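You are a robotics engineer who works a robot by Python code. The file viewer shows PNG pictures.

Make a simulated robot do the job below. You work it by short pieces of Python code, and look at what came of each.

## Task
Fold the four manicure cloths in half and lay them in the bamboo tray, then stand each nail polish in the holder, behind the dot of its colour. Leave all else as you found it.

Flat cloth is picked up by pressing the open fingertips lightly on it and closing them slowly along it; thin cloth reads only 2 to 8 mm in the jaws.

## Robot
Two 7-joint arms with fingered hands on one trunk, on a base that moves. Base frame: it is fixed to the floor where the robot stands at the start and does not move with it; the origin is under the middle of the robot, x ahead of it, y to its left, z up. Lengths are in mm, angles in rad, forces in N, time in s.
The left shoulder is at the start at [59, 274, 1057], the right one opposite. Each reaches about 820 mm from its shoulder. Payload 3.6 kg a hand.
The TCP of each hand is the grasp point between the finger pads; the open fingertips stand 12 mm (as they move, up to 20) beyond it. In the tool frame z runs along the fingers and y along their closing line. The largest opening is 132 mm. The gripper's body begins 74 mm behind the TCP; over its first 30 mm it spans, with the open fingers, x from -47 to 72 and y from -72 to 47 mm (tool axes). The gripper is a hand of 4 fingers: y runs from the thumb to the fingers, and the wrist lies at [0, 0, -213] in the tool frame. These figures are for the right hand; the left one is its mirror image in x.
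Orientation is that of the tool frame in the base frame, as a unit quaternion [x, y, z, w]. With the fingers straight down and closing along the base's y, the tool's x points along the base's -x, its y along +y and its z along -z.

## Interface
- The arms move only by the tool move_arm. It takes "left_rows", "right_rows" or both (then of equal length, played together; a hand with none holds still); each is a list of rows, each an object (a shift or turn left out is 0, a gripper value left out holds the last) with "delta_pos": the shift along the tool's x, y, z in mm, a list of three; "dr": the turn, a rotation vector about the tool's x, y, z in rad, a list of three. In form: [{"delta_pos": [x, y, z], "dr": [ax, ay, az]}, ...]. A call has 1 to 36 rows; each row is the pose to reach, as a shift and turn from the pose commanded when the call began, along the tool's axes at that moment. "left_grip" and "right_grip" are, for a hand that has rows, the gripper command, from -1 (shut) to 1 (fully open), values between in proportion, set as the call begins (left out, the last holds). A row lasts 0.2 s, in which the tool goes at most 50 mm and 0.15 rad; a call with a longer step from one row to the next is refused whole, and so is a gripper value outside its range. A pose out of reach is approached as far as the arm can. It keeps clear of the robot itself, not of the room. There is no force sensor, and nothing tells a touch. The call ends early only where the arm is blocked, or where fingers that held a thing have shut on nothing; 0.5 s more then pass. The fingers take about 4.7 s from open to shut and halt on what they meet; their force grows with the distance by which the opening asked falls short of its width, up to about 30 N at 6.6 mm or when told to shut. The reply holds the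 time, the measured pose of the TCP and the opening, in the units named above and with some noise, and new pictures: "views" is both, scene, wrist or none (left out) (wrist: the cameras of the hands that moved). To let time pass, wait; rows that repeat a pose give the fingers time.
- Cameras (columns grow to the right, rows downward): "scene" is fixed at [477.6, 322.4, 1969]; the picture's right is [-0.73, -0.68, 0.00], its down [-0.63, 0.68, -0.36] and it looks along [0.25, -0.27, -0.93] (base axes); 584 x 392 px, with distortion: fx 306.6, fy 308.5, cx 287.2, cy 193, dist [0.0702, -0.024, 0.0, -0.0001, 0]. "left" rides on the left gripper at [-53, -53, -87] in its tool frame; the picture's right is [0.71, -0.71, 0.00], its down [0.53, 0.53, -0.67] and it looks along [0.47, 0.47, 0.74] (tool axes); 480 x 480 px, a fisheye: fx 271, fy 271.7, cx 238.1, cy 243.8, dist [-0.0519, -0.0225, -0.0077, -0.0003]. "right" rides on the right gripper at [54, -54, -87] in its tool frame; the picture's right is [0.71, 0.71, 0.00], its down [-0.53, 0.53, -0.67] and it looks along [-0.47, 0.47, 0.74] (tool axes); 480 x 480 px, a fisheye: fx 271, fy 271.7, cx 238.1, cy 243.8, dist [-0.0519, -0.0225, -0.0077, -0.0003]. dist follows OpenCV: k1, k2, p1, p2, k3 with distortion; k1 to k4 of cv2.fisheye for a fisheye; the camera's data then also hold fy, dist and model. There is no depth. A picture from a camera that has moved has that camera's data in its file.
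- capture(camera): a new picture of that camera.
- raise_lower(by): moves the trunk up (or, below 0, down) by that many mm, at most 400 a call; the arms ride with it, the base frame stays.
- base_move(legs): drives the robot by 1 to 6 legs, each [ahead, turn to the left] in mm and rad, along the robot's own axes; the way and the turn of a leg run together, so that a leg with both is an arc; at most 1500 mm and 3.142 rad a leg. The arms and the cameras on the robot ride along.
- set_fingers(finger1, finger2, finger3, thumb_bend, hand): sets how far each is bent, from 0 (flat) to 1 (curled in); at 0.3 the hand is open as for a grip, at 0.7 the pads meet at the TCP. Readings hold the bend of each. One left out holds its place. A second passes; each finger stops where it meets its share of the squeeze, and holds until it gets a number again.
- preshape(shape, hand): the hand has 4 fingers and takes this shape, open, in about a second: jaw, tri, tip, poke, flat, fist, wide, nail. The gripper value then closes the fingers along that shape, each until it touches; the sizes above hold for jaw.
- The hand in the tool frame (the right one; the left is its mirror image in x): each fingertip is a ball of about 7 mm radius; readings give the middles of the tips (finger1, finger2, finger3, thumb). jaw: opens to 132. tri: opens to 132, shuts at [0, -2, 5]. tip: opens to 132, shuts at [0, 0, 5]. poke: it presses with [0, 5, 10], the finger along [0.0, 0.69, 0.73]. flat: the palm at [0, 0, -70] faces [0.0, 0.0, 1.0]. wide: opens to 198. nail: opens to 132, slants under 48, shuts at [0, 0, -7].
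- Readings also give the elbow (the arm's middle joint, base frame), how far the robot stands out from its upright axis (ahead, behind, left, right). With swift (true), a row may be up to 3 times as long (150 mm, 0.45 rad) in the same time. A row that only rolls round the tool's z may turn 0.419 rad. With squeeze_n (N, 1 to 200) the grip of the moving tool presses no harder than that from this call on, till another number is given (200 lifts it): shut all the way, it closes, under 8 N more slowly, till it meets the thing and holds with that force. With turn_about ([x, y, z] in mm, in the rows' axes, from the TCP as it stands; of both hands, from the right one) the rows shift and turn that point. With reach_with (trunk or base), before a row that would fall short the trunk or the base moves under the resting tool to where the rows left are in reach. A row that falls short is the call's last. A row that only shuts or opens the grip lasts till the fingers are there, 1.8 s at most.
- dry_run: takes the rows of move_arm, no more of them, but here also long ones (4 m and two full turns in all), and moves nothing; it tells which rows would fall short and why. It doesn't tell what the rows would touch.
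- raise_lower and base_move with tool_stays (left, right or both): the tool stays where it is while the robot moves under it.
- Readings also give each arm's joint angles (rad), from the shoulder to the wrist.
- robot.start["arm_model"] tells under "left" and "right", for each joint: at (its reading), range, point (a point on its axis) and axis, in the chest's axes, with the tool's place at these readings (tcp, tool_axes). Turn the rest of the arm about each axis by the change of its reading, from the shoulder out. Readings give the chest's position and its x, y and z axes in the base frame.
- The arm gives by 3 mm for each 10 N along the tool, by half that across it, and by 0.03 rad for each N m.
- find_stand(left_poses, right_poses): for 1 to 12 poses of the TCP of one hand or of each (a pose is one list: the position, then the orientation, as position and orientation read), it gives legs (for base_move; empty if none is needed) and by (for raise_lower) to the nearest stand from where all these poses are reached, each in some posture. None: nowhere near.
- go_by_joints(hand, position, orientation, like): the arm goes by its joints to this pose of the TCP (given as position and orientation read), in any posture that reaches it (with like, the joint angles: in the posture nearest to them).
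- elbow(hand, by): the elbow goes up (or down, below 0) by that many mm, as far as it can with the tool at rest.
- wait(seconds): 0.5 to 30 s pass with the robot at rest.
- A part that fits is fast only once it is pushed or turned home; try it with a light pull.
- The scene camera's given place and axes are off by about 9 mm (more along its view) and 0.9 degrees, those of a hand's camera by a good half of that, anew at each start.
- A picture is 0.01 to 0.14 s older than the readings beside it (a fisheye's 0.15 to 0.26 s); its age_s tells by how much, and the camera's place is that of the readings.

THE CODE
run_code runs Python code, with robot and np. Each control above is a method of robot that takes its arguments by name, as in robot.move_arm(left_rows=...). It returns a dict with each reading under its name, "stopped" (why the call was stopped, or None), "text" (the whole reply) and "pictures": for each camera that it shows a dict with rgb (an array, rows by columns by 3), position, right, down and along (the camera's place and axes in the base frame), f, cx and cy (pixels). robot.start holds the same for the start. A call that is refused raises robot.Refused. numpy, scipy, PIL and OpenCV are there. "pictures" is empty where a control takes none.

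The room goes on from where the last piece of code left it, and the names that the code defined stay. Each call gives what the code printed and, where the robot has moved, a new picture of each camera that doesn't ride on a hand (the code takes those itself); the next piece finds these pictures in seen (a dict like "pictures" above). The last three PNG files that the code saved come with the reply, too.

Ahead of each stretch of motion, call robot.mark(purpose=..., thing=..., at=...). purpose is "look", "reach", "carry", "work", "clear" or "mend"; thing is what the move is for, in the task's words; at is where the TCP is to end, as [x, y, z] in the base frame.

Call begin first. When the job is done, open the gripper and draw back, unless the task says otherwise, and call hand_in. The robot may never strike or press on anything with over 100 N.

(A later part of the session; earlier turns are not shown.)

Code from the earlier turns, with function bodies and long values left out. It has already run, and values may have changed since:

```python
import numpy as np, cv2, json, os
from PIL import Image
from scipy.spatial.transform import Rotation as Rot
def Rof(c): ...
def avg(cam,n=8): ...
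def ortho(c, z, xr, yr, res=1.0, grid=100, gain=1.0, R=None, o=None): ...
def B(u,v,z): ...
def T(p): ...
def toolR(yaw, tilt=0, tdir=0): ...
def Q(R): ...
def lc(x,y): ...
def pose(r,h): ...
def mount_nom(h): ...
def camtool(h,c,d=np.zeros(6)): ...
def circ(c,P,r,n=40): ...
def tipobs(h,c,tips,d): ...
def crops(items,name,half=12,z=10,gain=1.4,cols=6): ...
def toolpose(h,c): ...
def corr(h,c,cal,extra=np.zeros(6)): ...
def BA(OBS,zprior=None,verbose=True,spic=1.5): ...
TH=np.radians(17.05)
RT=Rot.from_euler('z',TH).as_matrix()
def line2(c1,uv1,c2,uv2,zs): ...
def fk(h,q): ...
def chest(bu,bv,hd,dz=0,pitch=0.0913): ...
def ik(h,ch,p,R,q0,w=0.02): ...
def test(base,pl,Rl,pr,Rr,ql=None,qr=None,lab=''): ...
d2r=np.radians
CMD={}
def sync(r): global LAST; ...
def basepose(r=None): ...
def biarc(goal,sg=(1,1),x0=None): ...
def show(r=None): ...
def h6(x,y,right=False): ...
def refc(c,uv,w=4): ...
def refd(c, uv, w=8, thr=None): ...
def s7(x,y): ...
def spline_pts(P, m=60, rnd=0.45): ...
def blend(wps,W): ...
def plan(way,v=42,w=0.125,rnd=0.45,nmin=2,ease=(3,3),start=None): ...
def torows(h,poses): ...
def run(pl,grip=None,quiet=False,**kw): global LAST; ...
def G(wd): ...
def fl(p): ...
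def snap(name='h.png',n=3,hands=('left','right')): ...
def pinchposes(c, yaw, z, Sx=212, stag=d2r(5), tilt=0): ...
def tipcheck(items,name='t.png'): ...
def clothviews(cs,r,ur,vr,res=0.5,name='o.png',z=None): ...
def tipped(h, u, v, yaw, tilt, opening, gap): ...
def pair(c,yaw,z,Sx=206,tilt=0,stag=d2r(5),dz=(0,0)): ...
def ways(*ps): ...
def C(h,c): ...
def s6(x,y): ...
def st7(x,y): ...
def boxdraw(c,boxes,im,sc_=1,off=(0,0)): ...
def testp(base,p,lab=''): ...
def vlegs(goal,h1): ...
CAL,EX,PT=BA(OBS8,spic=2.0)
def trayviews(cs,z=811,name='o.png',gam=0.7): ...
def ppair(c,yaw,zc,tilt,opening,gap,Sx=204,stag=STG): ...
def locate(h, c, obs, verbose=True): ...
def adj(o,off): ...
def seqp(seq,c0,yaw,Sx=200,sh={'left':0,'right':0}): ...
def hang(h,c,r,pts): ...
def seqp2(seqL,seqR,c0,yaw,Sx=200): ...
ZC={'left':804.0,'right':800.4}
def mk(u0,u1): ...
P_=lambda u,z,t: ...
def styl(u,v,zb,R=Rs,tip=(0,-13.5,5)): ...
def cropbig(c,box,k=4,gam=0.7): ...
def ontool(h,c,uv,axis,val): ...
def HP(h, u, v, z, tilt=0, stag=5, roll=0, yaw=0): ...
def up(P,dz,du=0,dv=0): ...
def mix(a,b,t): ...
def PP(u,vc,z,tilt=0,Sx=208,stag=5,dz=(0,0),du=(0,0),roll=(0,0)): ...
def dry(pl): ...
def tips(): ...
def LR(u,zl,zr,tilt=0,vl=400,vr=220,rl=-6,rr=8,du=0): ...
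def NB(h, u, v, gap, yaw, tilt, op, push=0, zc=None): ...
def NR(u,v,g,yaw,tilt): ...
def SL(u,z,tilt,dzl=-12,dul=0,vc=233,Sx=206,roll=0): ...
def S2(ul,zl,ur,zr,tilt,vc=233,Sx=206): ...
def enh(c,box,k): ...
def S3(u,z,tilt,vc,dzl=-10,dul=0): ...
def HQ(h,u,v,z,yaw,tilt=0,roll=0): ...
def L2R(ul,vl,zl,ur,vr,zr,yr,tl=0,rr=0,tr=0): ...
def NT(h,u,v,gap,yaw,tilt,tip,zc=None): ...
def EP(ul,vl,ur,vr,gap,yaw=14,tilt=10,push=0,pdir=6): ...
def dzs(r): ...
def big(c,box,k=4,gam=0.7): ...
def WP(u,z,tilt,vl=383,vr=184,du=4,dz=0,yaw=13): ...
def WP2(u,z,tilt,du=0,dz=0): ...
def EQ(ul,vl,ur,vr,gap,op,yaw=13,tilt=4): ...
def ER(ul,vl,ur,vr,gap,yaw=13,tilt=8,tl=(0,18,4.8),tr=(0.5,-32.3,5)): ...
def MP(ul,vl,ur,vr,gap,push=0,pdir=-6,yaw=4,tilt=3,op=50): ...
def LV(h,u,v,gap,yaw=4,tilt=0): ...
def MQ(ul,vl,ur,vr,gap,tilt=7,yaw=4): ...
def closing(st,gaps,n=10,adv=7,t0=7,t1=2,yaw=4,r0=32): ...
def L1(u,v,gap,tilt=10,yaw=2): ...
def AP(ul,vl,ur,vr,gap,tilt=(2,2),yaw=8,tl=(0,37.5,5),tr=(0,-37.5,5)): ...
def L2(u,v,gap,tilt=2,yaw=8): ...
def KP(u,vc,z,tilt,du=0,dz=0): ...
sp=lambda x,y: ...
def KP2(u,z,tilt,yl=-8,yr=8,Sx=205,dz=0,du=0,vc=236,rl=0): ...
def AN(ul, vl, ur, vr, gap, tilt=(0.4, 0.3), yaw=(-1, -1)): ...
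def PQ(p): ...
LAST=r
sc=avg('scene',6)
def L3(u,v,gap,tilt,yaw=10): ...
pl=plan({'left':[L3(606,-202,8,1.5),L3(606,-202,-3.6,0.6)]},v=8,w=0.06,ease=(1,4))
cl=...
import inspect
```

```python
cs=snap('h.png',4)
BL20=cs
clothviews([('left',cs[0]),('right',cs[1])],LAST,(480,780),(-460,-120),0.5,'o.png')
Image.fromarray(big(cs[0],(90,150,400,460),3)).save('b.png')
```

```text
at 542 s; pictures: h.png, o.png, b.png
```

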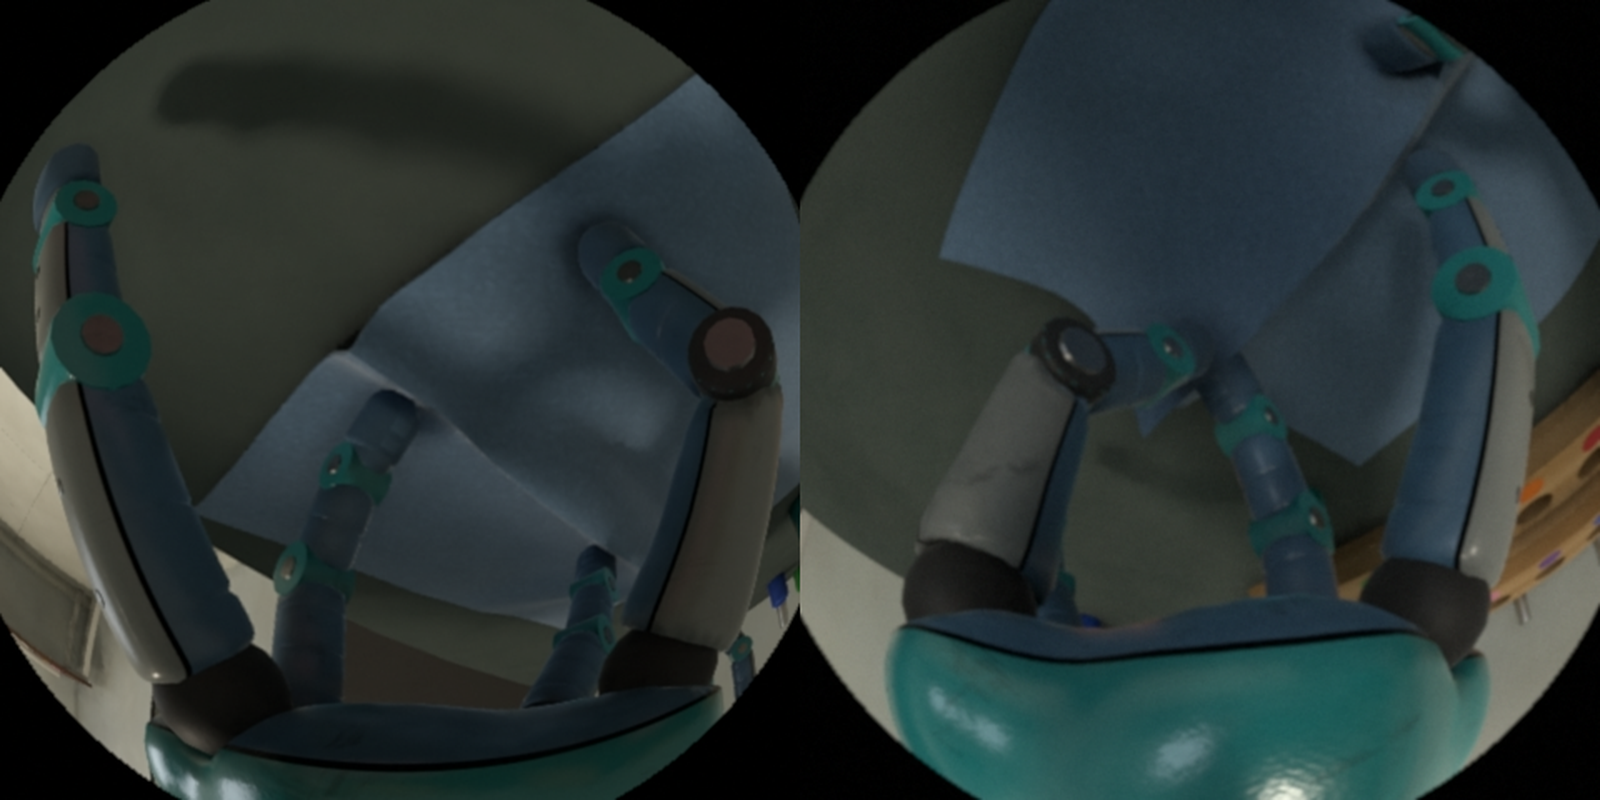

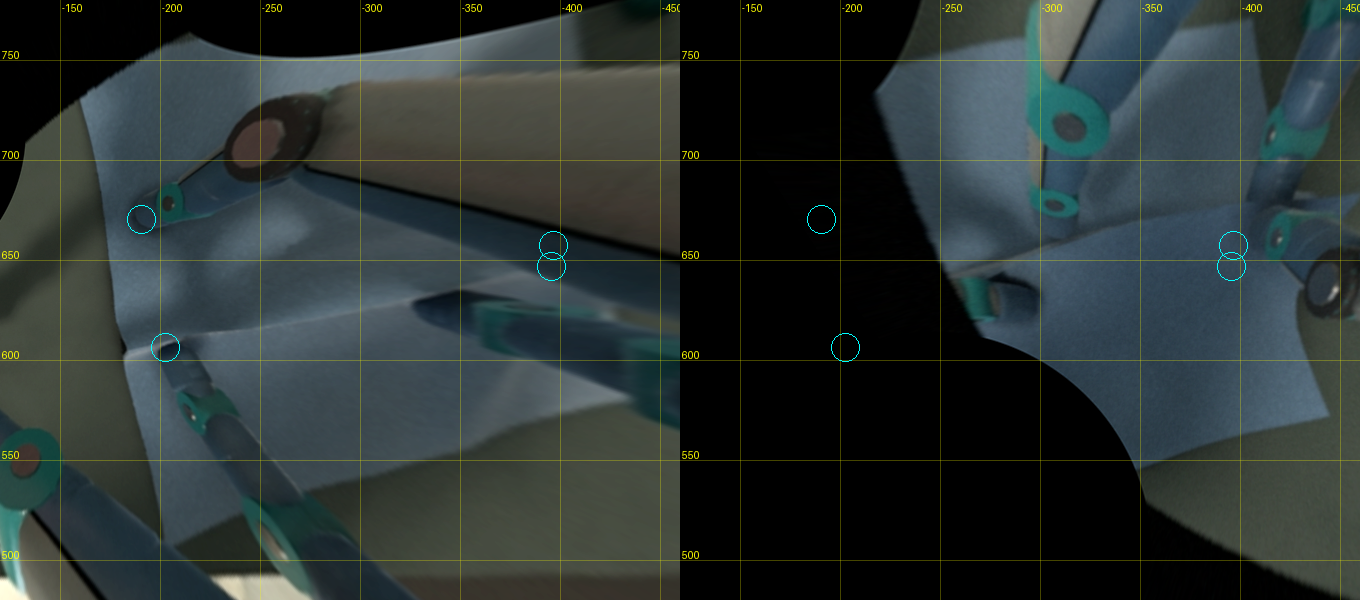

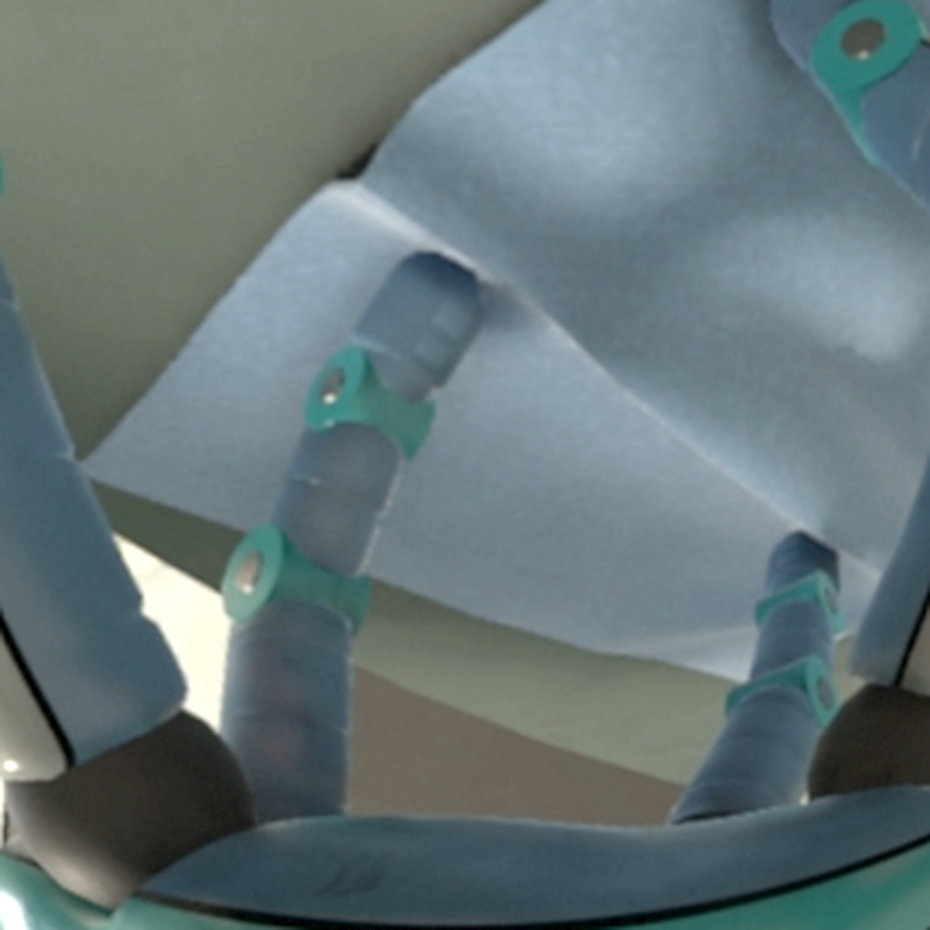

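```python
print(ZC,CAL)
for h in('left','right'):
    p,R=pose(LAST,h)
    for i in range(4): print(h,i,T(p+R@LAST[h+'_fingertips'][i]))
print(T(CMD['left'][0]))
print(LAST['text'])
```

```text
{'left': 804.0, 'right': 800.4} {'scene': array([-0.5,  2.7, 10.5, -0. ,  0. ,  0. ]), 'left': array([-1.2,  6.9,  5.6,  0. , -0. , -0. ]), 'right': array([-6. ,  5.5, -1.9, -0. ,  0. , -0. ]), 'z': np.float64(802.2404517543191), 'tip': array([ 0.4, -0.1])}
left 0 [ 599. -104.  827.]
left 1 [ 606.5 -203.   811.9]
left 2 [ 631.6 -293.9  825.5]
left 3 [ 670.4 -190.7  812.4]
right 0 [ 651.1 -321.1  841.9]
right 1 [ 657.1 -396.7  838.7]
right 2 [ 648.1 -470.7  841.4]
right 3 [ 647.  -396.   840.8]
[ 615.8 -200.3  812.8]
time_s: 542.0
left_position: [647.2, -11.2, 816.3]
left_orientation: [0.852, -0.523, 0.007, -0.008]
left_gripper_width: 99.2
left_shape: fingers
left_bend: [0.0, 0.68, 0.08, 0.42]
left_fingertips: [[-97.8, -0.5, -11.0], [0.9, 9.4, 4.2], [94.8, -0.1, -8.9], [-0.2, -55.7, 5.1]]
left_joint angles: [1.478, -0.086, -1.374, 0.778, -1.721, 1.391, 2.021]
left_elbow: [605.9, 269.1, 1088.1]
right_position: [737.7, -188.4, 845.6]
right_orientation: [0.602, 0.799, 0.003, 0.002]
right_gripper_width: 0.0
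right_shape: tip
right_bend: [0.28, 0.68, 0.27, 0.7]
right_fingertips: [[75.3, -0.3, 3.7], [-0.2, 7.0, 7.0], [-74.3, -0.6, 4.2], [0.4, -3.1, 4.8]]
right_joint angles: [1.381, 0.494, -1.295, 0.693, 1.524, -1.405, -0.225]
right_elbow: [449.8, -175.0, 1106.9]
left joints allow a turn about the tool's z of: [4.887, -0.873]
trunk travel left (down, up): [-418.0, 258.0]
robot x, y, heading: [253.2, 267.1, -0.405]
stands out: [680.0, 250.0, 360.0, 390.0]
chest position: [259.5, 258.9, 1140.4]
chest axes: [[0.9194, -0.3921, -0.0323], [0.3923, 0.9198, 0.0], [0.0297, -0.0127, 0.9995]]
at 542 s; pictures: none, as the robot has not moved
```

```python
tg=L3(597.5,-203.5,-3.2,0.6)
robot.mark(purpose='mend',thing='blue manicure cloth',at=tg[0].tolist())
pl=plan({'left':[L3(605.5,-202,5,0.6),L3(597.5,-203.5,4,0.6),tg]},v=5,w=0.05,rnd=0.3,ease=(1,2))
print(len(pl['left']))
r=run(pl,quiet=True);print(dzs(r),r['left_bend'],r['left_fingertips'])
avg('left',1)
cs=snap('h.png',3)
clothviews([('left',cs[0])],LAST,(480,780),(-460,-120),0.5,'o.png')
Image.fromarray(big(cs[0],(130,80,440,390),3)).save('b.png')
```

```text
5
  note: ["left hand out of reach, approached as far as the arm can: row 4 (row 4: the arm would meet the robot's body; short by 6.0 mm and 0.0 rad)", "left joints allow a turn about the tool's z of: [1.222, -0.873]"]
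{'left': 10.9, 'right': -0.55} [0.0, 0.68, 0.08, 0.42] [[-97.8, -0.5, -11.0], [0.9, 9.4, 4.2], [94.8, -0.1, -8.9], [-0.2, -55.7, 5.1]]
at 543 s; pictures: scene, h.png, o.png, b.png
```

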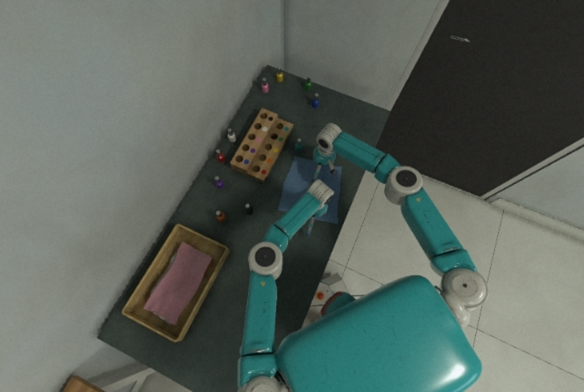

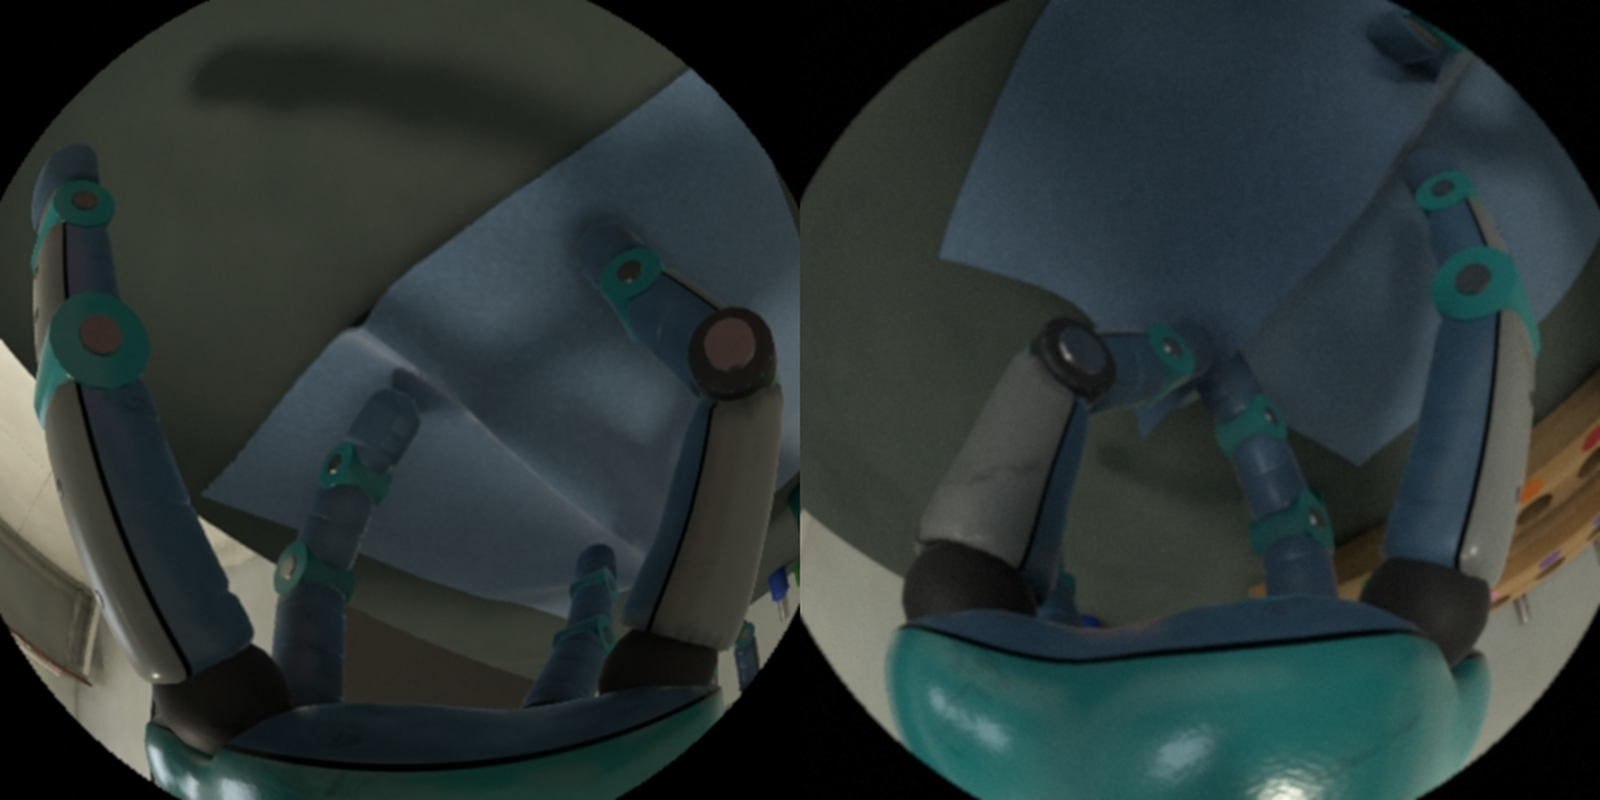

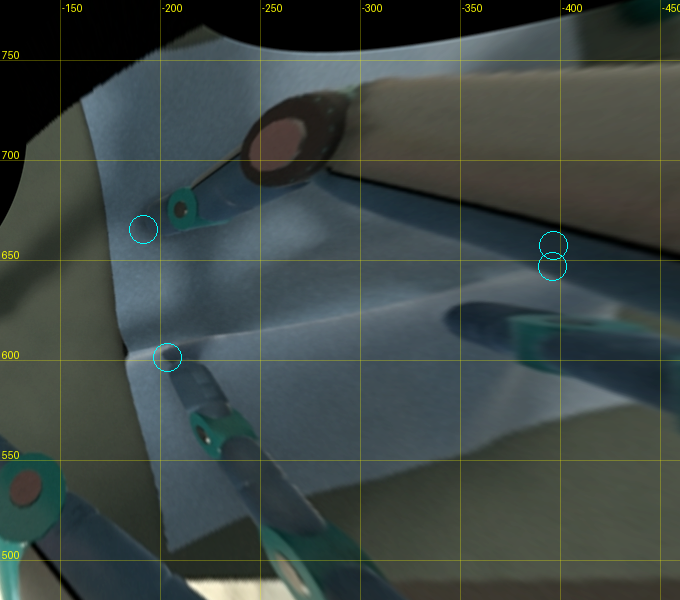

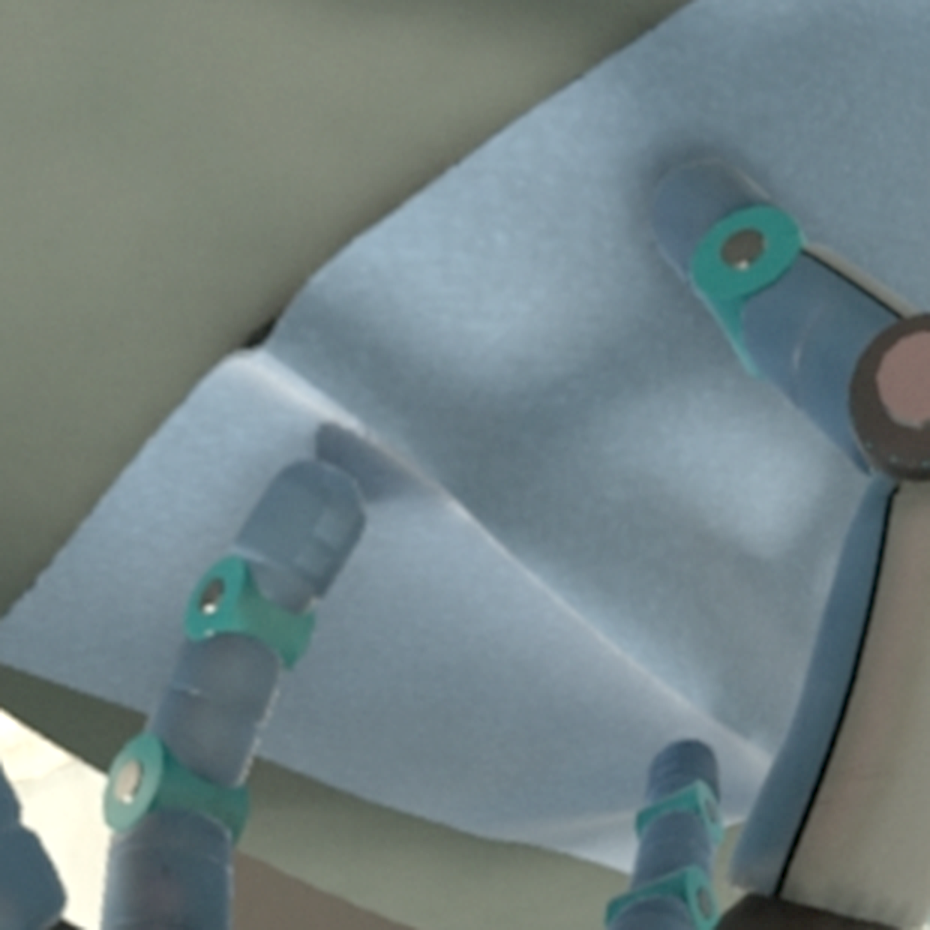

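```python
show()
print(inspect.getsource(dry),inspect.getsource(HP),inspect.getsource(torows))
for (u,v,tl,yw) in [(597.5,-203.5,0.6,10),(599,-201,0.6,10),(598,-199,0.6,10),(598,-203,0,10),(598,-203,-0.5,10),(601,-202,0.6,10)]:
    pl={'left':[L3(u,v,3,tl,yw),L3(u,v,-3.2,tl,yw)]}
    r=robot.dry_run(left_rows=torows('left',pl['left']))
    print((u,v,tl,yw),r['text'][:300].replace('\n',' | '))
```

```text
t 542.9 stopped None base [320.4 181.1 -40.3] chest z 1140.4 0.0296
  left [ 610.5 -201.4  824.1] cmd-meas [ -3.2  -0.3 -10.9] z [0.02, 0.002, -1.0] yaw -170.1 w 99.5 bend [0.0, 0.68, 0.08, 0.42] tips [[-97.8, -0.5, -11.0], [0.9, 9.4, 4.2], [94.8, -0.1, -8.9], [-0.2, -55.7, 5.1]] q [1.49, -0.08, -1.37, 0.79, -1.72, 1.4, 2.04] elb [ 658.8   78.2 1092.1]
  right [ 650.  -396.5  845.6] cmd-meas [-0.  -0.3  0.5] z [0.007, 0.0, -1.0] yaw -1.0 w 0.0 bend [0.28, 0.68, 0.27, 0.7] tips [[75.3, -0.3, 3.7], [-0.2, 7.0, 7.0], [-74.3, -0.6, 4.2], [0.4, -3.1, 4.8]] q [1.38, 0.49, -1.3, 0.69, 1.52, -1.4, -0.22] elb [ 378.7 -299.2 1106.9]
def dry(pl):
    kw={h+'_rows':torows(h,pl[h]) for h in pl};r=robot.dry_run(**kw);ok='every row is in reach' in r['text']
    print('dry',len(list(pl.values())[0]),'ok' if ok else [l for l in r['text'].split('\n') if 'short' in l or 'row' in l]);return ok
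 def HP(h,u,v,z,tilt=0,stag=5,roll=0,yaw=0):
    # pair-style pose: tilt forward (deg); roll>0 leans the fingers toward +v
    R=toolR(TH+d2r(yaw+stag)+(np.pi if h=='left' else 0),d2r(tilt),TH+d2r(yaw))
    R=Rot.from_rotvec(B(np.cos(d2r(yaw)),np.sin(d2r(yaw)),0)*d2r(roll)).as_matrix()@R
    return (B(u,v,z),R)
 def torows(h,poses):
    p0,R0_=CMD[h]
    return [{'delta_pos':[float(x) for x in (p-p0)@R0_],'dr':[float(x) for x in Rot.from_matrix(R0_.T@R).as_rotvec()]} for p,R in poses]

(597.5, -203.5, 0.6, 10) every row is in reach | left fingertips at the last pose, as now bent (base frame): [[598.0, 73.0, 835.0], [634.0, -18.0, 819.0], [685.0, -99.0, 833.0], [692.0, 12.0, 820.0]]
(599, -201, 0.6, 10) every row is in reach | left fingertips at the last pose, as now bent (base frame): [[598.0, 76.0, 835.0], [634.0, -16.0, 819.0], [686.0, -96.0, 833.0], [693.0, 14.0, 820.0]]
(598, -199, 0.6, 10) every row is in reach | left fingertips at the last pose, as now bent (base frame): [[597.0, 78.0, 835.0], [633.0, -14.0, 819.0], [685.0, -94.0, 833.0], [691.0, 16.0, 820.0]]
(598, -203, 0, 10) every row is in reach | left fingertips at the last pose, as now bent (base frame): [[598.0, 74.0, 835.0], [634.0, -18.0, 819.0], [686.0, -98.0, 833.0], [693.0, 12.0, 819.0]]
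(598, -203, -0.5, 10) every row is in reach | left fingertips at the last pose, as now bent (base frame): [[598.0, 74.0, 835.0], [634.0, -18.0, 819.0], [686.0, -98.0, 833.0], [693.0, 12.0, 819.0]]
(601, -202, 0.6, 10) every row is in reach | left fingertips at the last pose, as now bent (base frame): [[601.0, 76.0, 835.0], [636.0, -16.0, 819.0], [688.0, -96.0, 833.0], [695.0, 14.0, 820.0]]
at 543 s; pictures: scene
```

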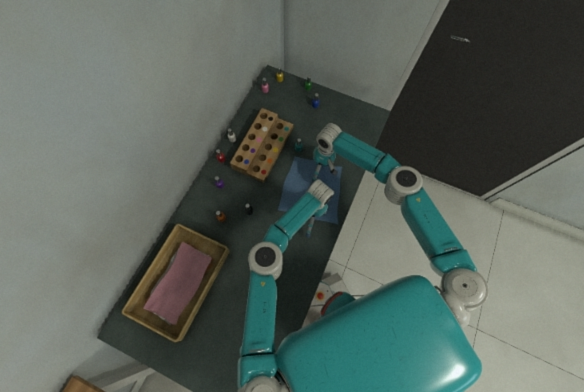

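```python
p,R=pose(LAST,'left');CMD['left']=(p,R)
print(T(p))
for (u,v,tl,yw) in [(597.5,-203.5,0.6,10),(599,-201,0.6,10),(598,-199,0.6,10),(598,-203,0,10),(598,-203,-0.5,10),(601,-202,0.6,10),(596,-203,-1,10)]:
    pl={'left':[L3(u,v,3,tl,yw),L3(u,v,-3.2,tl,yw)]}
    r=robot.dry_run(left_rows=torows('left',pl['left']))
    print((u,v,tl,yw),r['text'][:400].replace('\n',' | '))
```

```text
[ 610.5 -201.4  824.1]
(597.5, -203.5, 0.6, 10) left hand would fall short: row 1, 2 (row 1: the arm would meet the robot's body; short by 6.0 mm and 0.017 rad; the last pose is in reach with the trunk moved by -100.0 mm; with reach_with the robot looks for a place from which the rows are in reach) | left fingertips at the last pose, as now bent (base frame): [[595.0, 72.0, 824.0], [631.0, -20.0, 808.0], [683.0, -100.0, 822.0], [689.0, 10.0, 808.
(599, -201, 0.6, 10) every row is in reach | left fingertips at the last pose, as now bent (base frame): [[595.0, 75.0, 824.0], [631.0, -17.0, 808.0], [683.0, -97.0, 822.0], [690.0, 13.0, 808.0]]
(598, -199, 0.6, 10) every row is in reach | left fingertips at the last pose, as now bent (base frame): [[594.0, 77.0, 824.0], [630.0, -15.0, 808.0], [682.0, -95.0, 822.0], [688.0, 15.0, 809.0]]
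(598, -203, 0, 10) left hand would fall short: row 2 (row 2: the arm would meet the robot's body; short by 6.0 mm and 0.0 rad; the last pose is in reach with the trunk moved by -100.0 mm; with reach_with the robot looks for a place from which the rows are in reach) | left fingertips at the last pose, as now bent (base frame): [[595.0, 73.0, 824.0], [631.0, -19.0, 808.0], [683.0, -99.0, 822.0], [690.0, 11.0, 808.0]]
(598, -203, -0.5, 10) left hand would fall short: row 2 (row 2: the arm would meet the robot's body; short by 3.0 mm and 0.0 rad; the last pose is in reach with the trunk moved by -100.0 mm; with reach_with the robot looks for a place from which the rows are in reach) | left fingertips at the last pose, as now bent (base frame): [[595.0, 73.0, 824.0], [631.0, -19.0, 808.0], [683.0, -99.0, 822.0], [690.0, 11.0, 807.0]]
(601, -202, 0.6, 10) every row is in reach | left fingertips at the last pose, as now bent (base frame): [[597.0, 74.0, 824.0], [633.0, -17.0, 808.0], [686.0, -97.0, 822.0], [692.0, 13.0, 808.0]]
(596, -203, -1, 10) every row is in reach | left fingertips at the last pose, as now bent (base frame): [[593.0, 72.0, 824.0], [629.0, -20.0, 808.0], [682.0, -99.0, 822.0], [688.0, 11.0, 807.0]]
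at 543 s; pictures: scene
```

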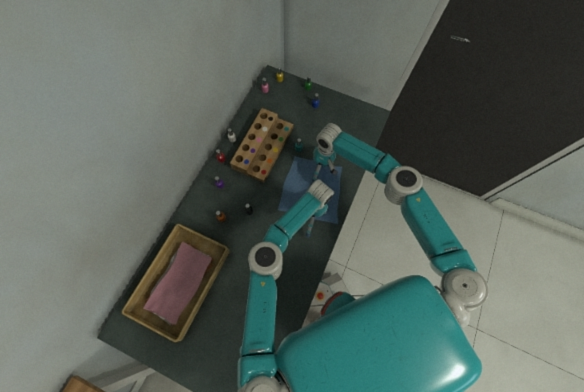

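```python
def L4(u,v,gap,tilt,roll=-3,yaw=10):
    R=toolR(TH+d2r(yaw)+np.pi,d2r(tilt),TH+d2r(yaw))
    R=Rot.from_rotvec(B(np.cos(d2r(yaw)),np.sin(d2r(yaw)),0)*d2r(roll)).as_matrix()@R
    return (B(u,v,ZC['left']+gap+7)-R@np.array([0.5,10,5.3]),R)
tg=L4(597.5,-203,-3.2,0.6)
print(T(tg[0]-213*tg[1][:,2]),T(CMD['left'][0]-213*CMD['left'][1][:,2]))
pl=plan({'left':[L4(597.5,-203,4,0.6),tg]},v=5,w=0.05,rnd=0.3,ease=(1,2))
if dry(pl):
    robot.mark(purpose='reach',thing='blue manicure cloth',at=tg[0].tolist())
    r=run(pl,quiet=True);print(dzs(r),r['left_bend'],r['left_fingertips'])
    p,R=pose(r,'left')
    for i in range(4): print(i,T(p+R@r['left_fingertips'][i]))
    avg('left',1)
    cs=snap('h.png',3)
    clothviews([('left',cs[0])],LAST,(480,780),(-460,-120),0.5,'o.png')
    Image.fromarray(big(cs[0],(130,80,440,390),3)).save('b.png')
```

```text
[ 603.  -189.9 1025.9] [ 606.2 -201.8 1037.1]
dry 3 ok
  note: ["left joints allow a turn about the tool's z of: [5.061, -0.873]"]
{'left': 1.23, 'right': -0.35} [0.0, 0.69, 0.08, 0.42] [[-99.2, 0.3, -12.3], [0.9, 9.4, 4.2], [94.8, -0.1, -8.9], [-0.2, -55.7, 5.1]]
0 [ 587.9 -102.8  821.9]
1 [ 596.7 -203.6  810.2]
2 [ 622.3 -293.6  827.8]
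3 [ 660.6 -191.1  809.6]
at 544 s; pictures: scene, h.png, o.png, b.png
```

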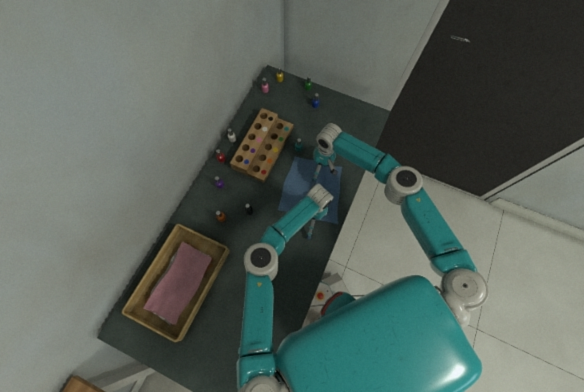

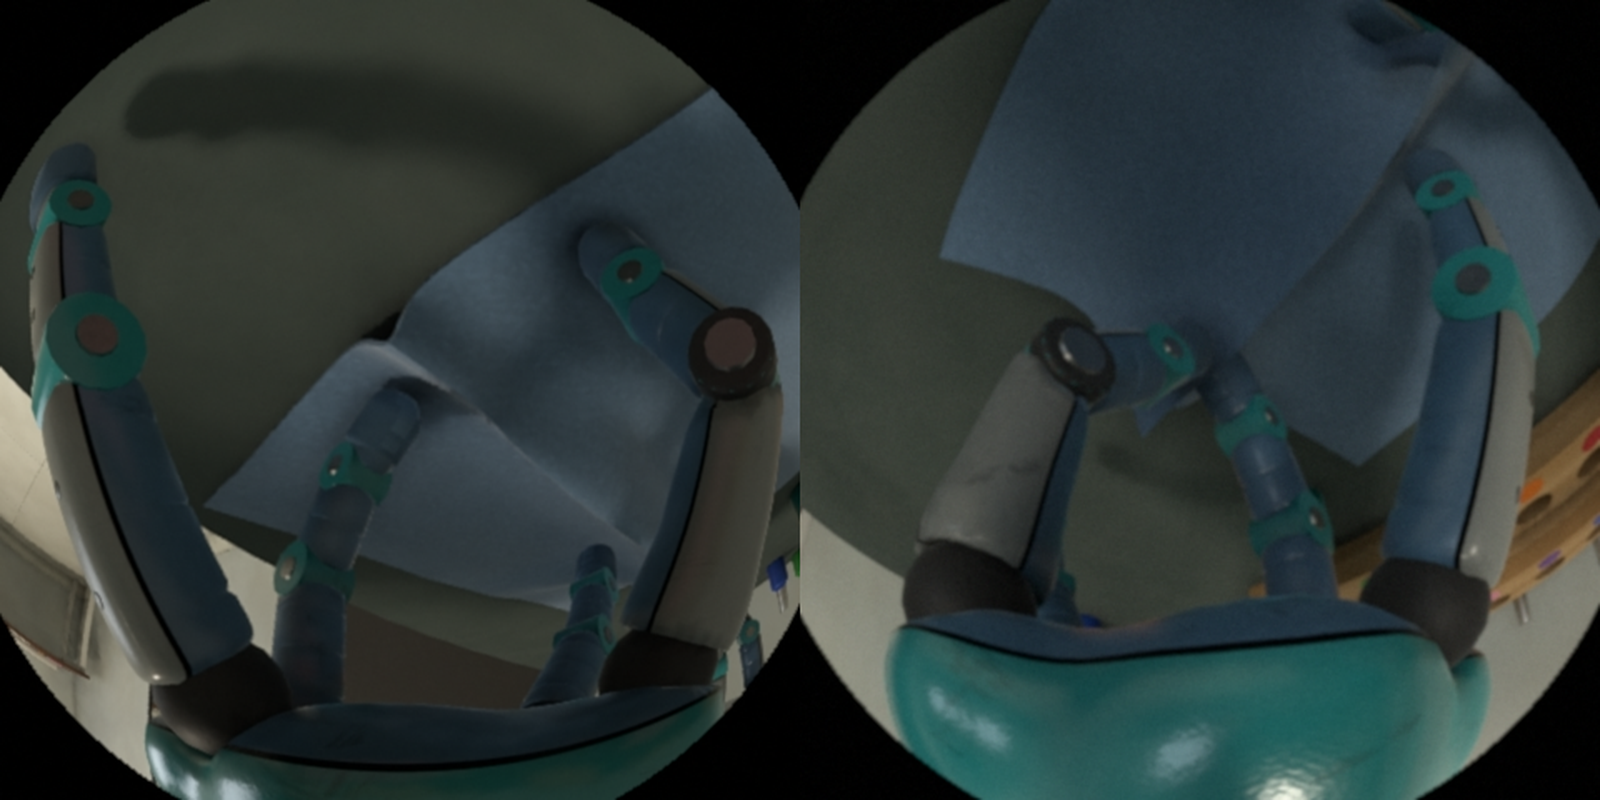

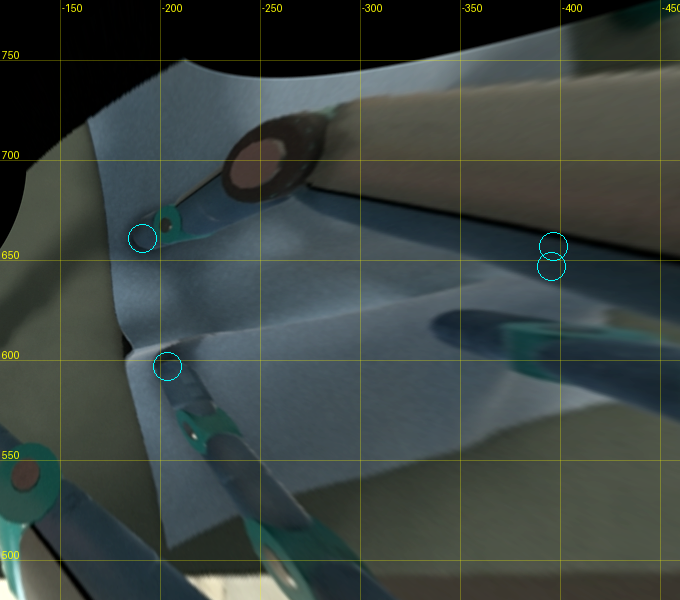

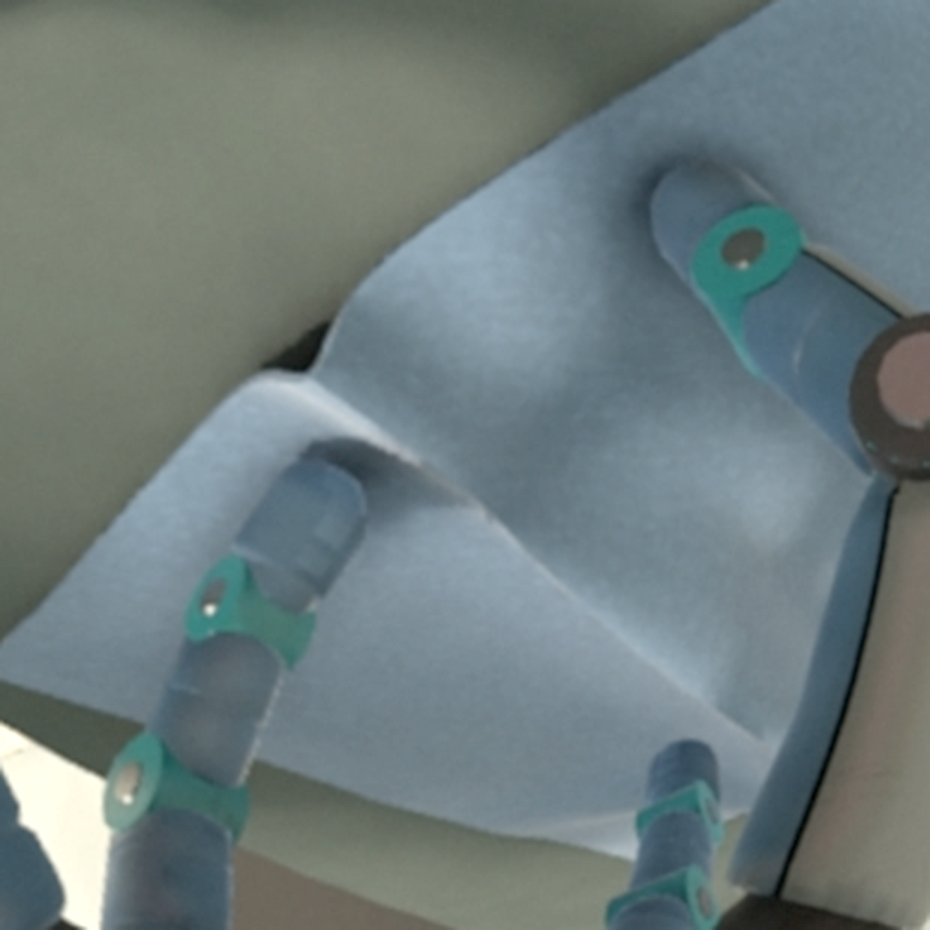

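```python
robot.mark(purpose='work',thing='blue manicure cloth',at=CMD['left'][0].tolist())
r=robot.set_fingers(hand='left',thumb_bend=0.71);LAST=r
print(dzs(r),r['left_bend'],r['left_fingertips'])
r=robot.wait(seconds=0.7);LAST=r
print(dzs(r),r['left_bend'],r['left_fingertips'])
avg('left',1)
cs=snap('h.png',3)
clothviews([('left',cs[0])],LAST,(480,780),(-460,-120),0.5,'o.png')
Image.fromarray(big(cs[0],(130,80,440,390),3)).save('b.png')
```

```text
{'left': 4.03, 'right': 0.05} [0.0, 0.68, 0.08, 0.68] [[-99.2, 0.3, -12.3], [0.9, 9.4, 4.2], [94.8, -0.1, -8.9], [-0.3, -15.1, 7.7]]
{'left': 2.53, 'right': 0.35} [0.0, 0.68, 0.08, 0.69] [[-99.2, 0.3, -12.3], [0.3, 10.5, 5.0], [94.8, -0.1, -8.9], [-0.1, -7.0, 5.4]]
at 546 s; pictures: scene, h.png, o.png, b.png
```

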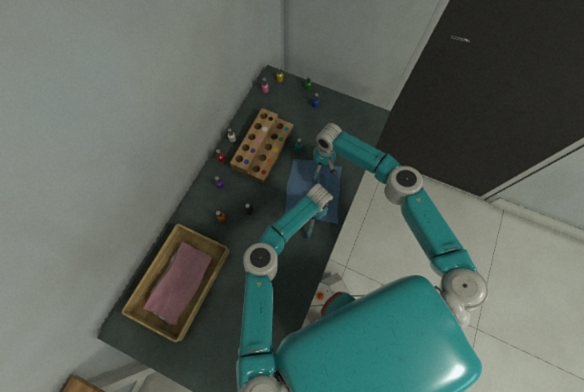

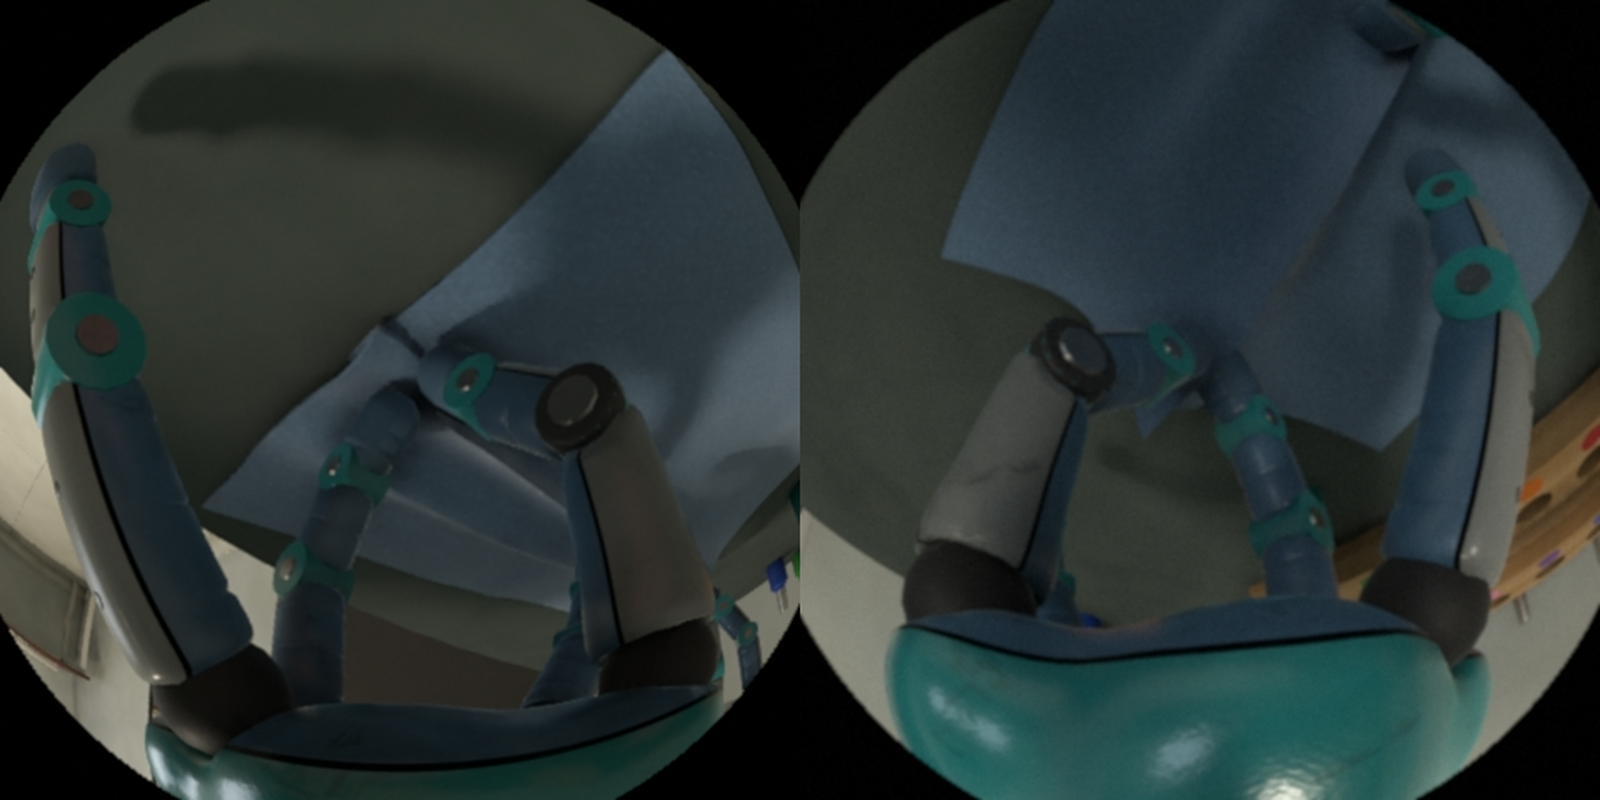

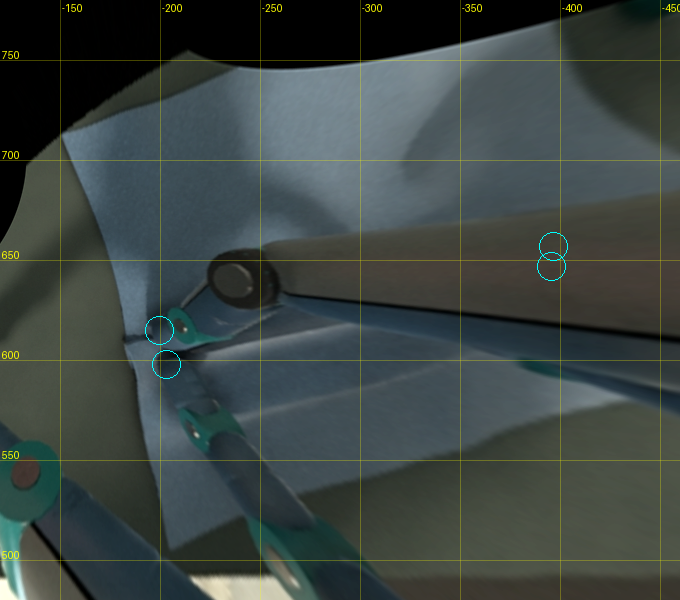

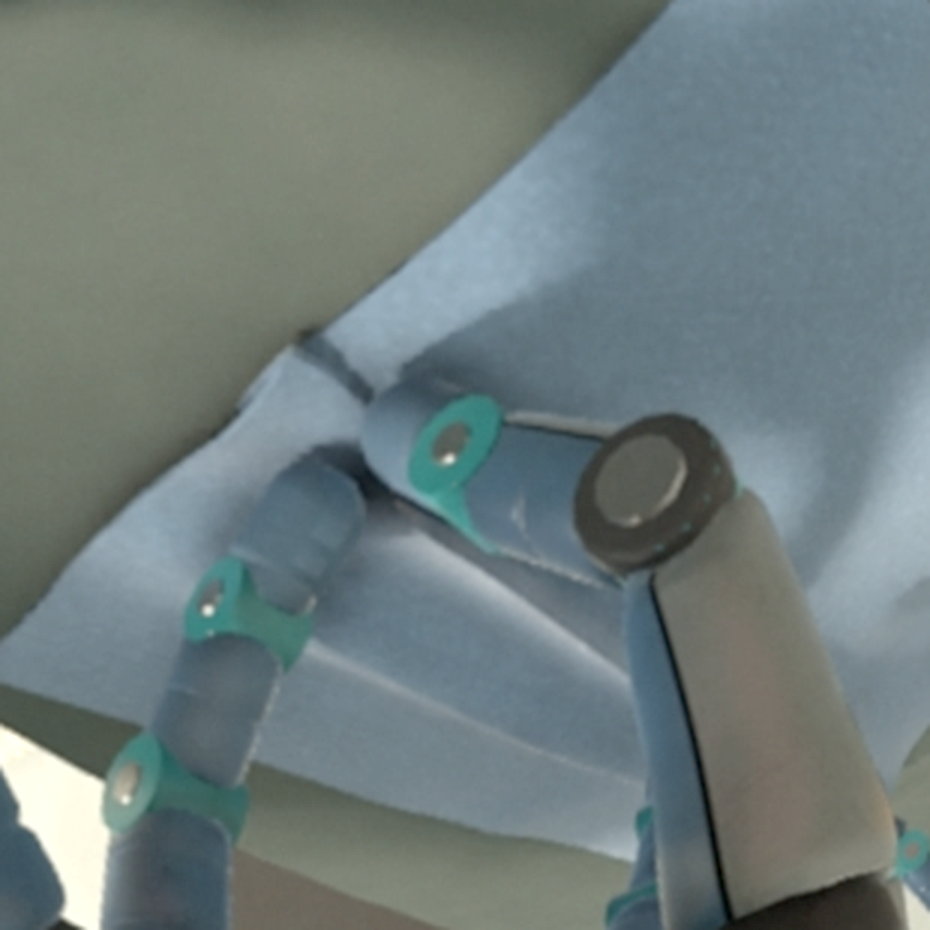

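```python
c=avg('left',10);BL21=c
Image.fromarray(big(c,(190,170,310,290),8,0.8)).save('b.png')
c2=avg('right',6)
Image.fromarray(big(c2,(200,0,480,280),3,0.8)).save('b2.png')
```

```text
at 546 s; pictures: b.png, b2.png
```

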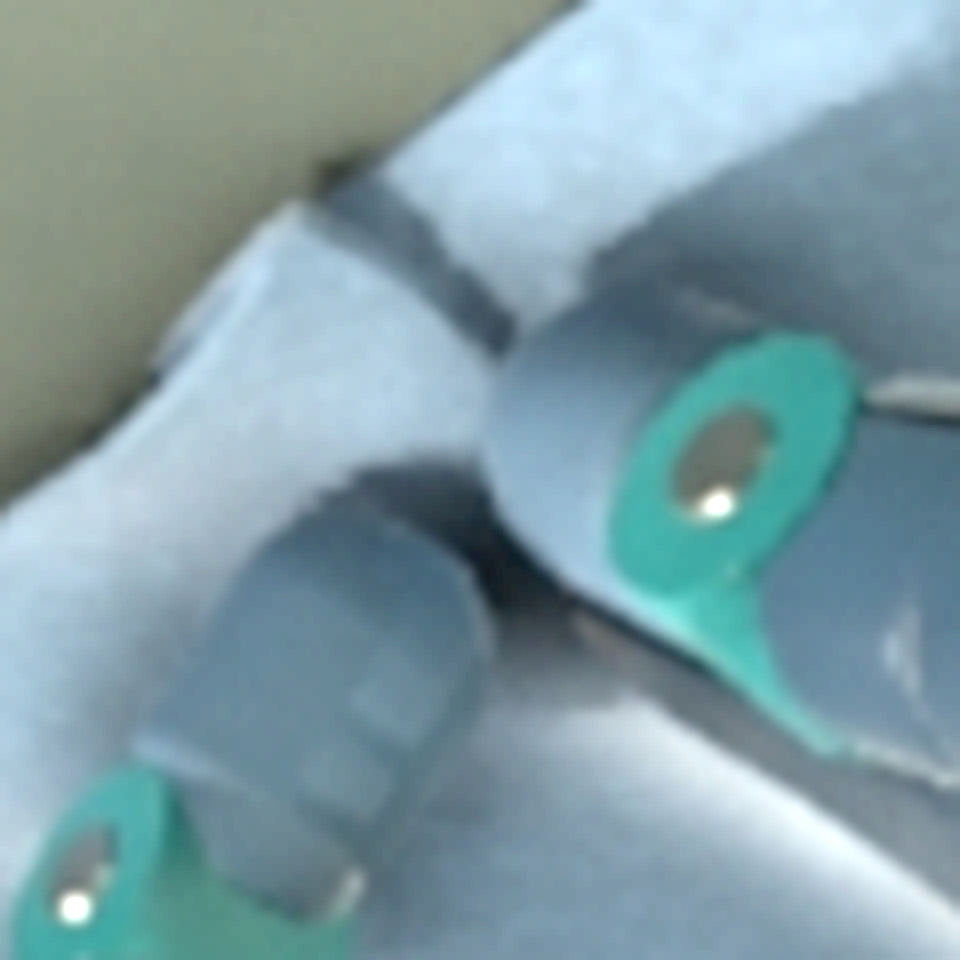

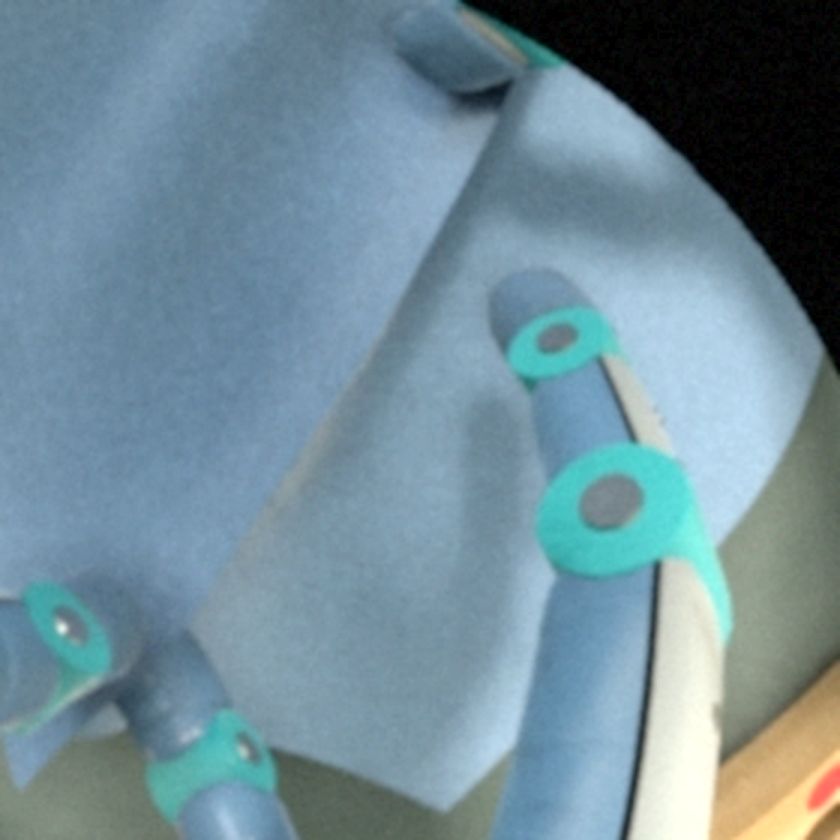

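```python
robot.mark(purpose='mend',thing='blue manicure cloth',at=CMD['left'][0].tolist())
r=robot.set_fingers(hand='left',finger2=0.58,thumb_bend=0.5);LAST=r
print(dzs(r),r['left_bend'],r['left_fingertips'])
avg('left',2)
cs=snap('h.png',4);BL22=cs
clothviews([('left',cs[0])],LAST,(480,780),(-460,-120),0.5,'o.png')
Image.fromarray(big(cs[0],(130,80,440,390),3)).save('b.png')
```

```text
{'left': 1.23, 'right': 0.45} [0.0, 0.6, 0.08, 0.52] [[-99.2, 0.3, -12.3], [0.2, 24.2, 5.0], [94.8, -0.1, -8.9], [1.2, -35.0, 4.6]]
at 547 s; pictures: scene, h.png, o.png, b.png
```

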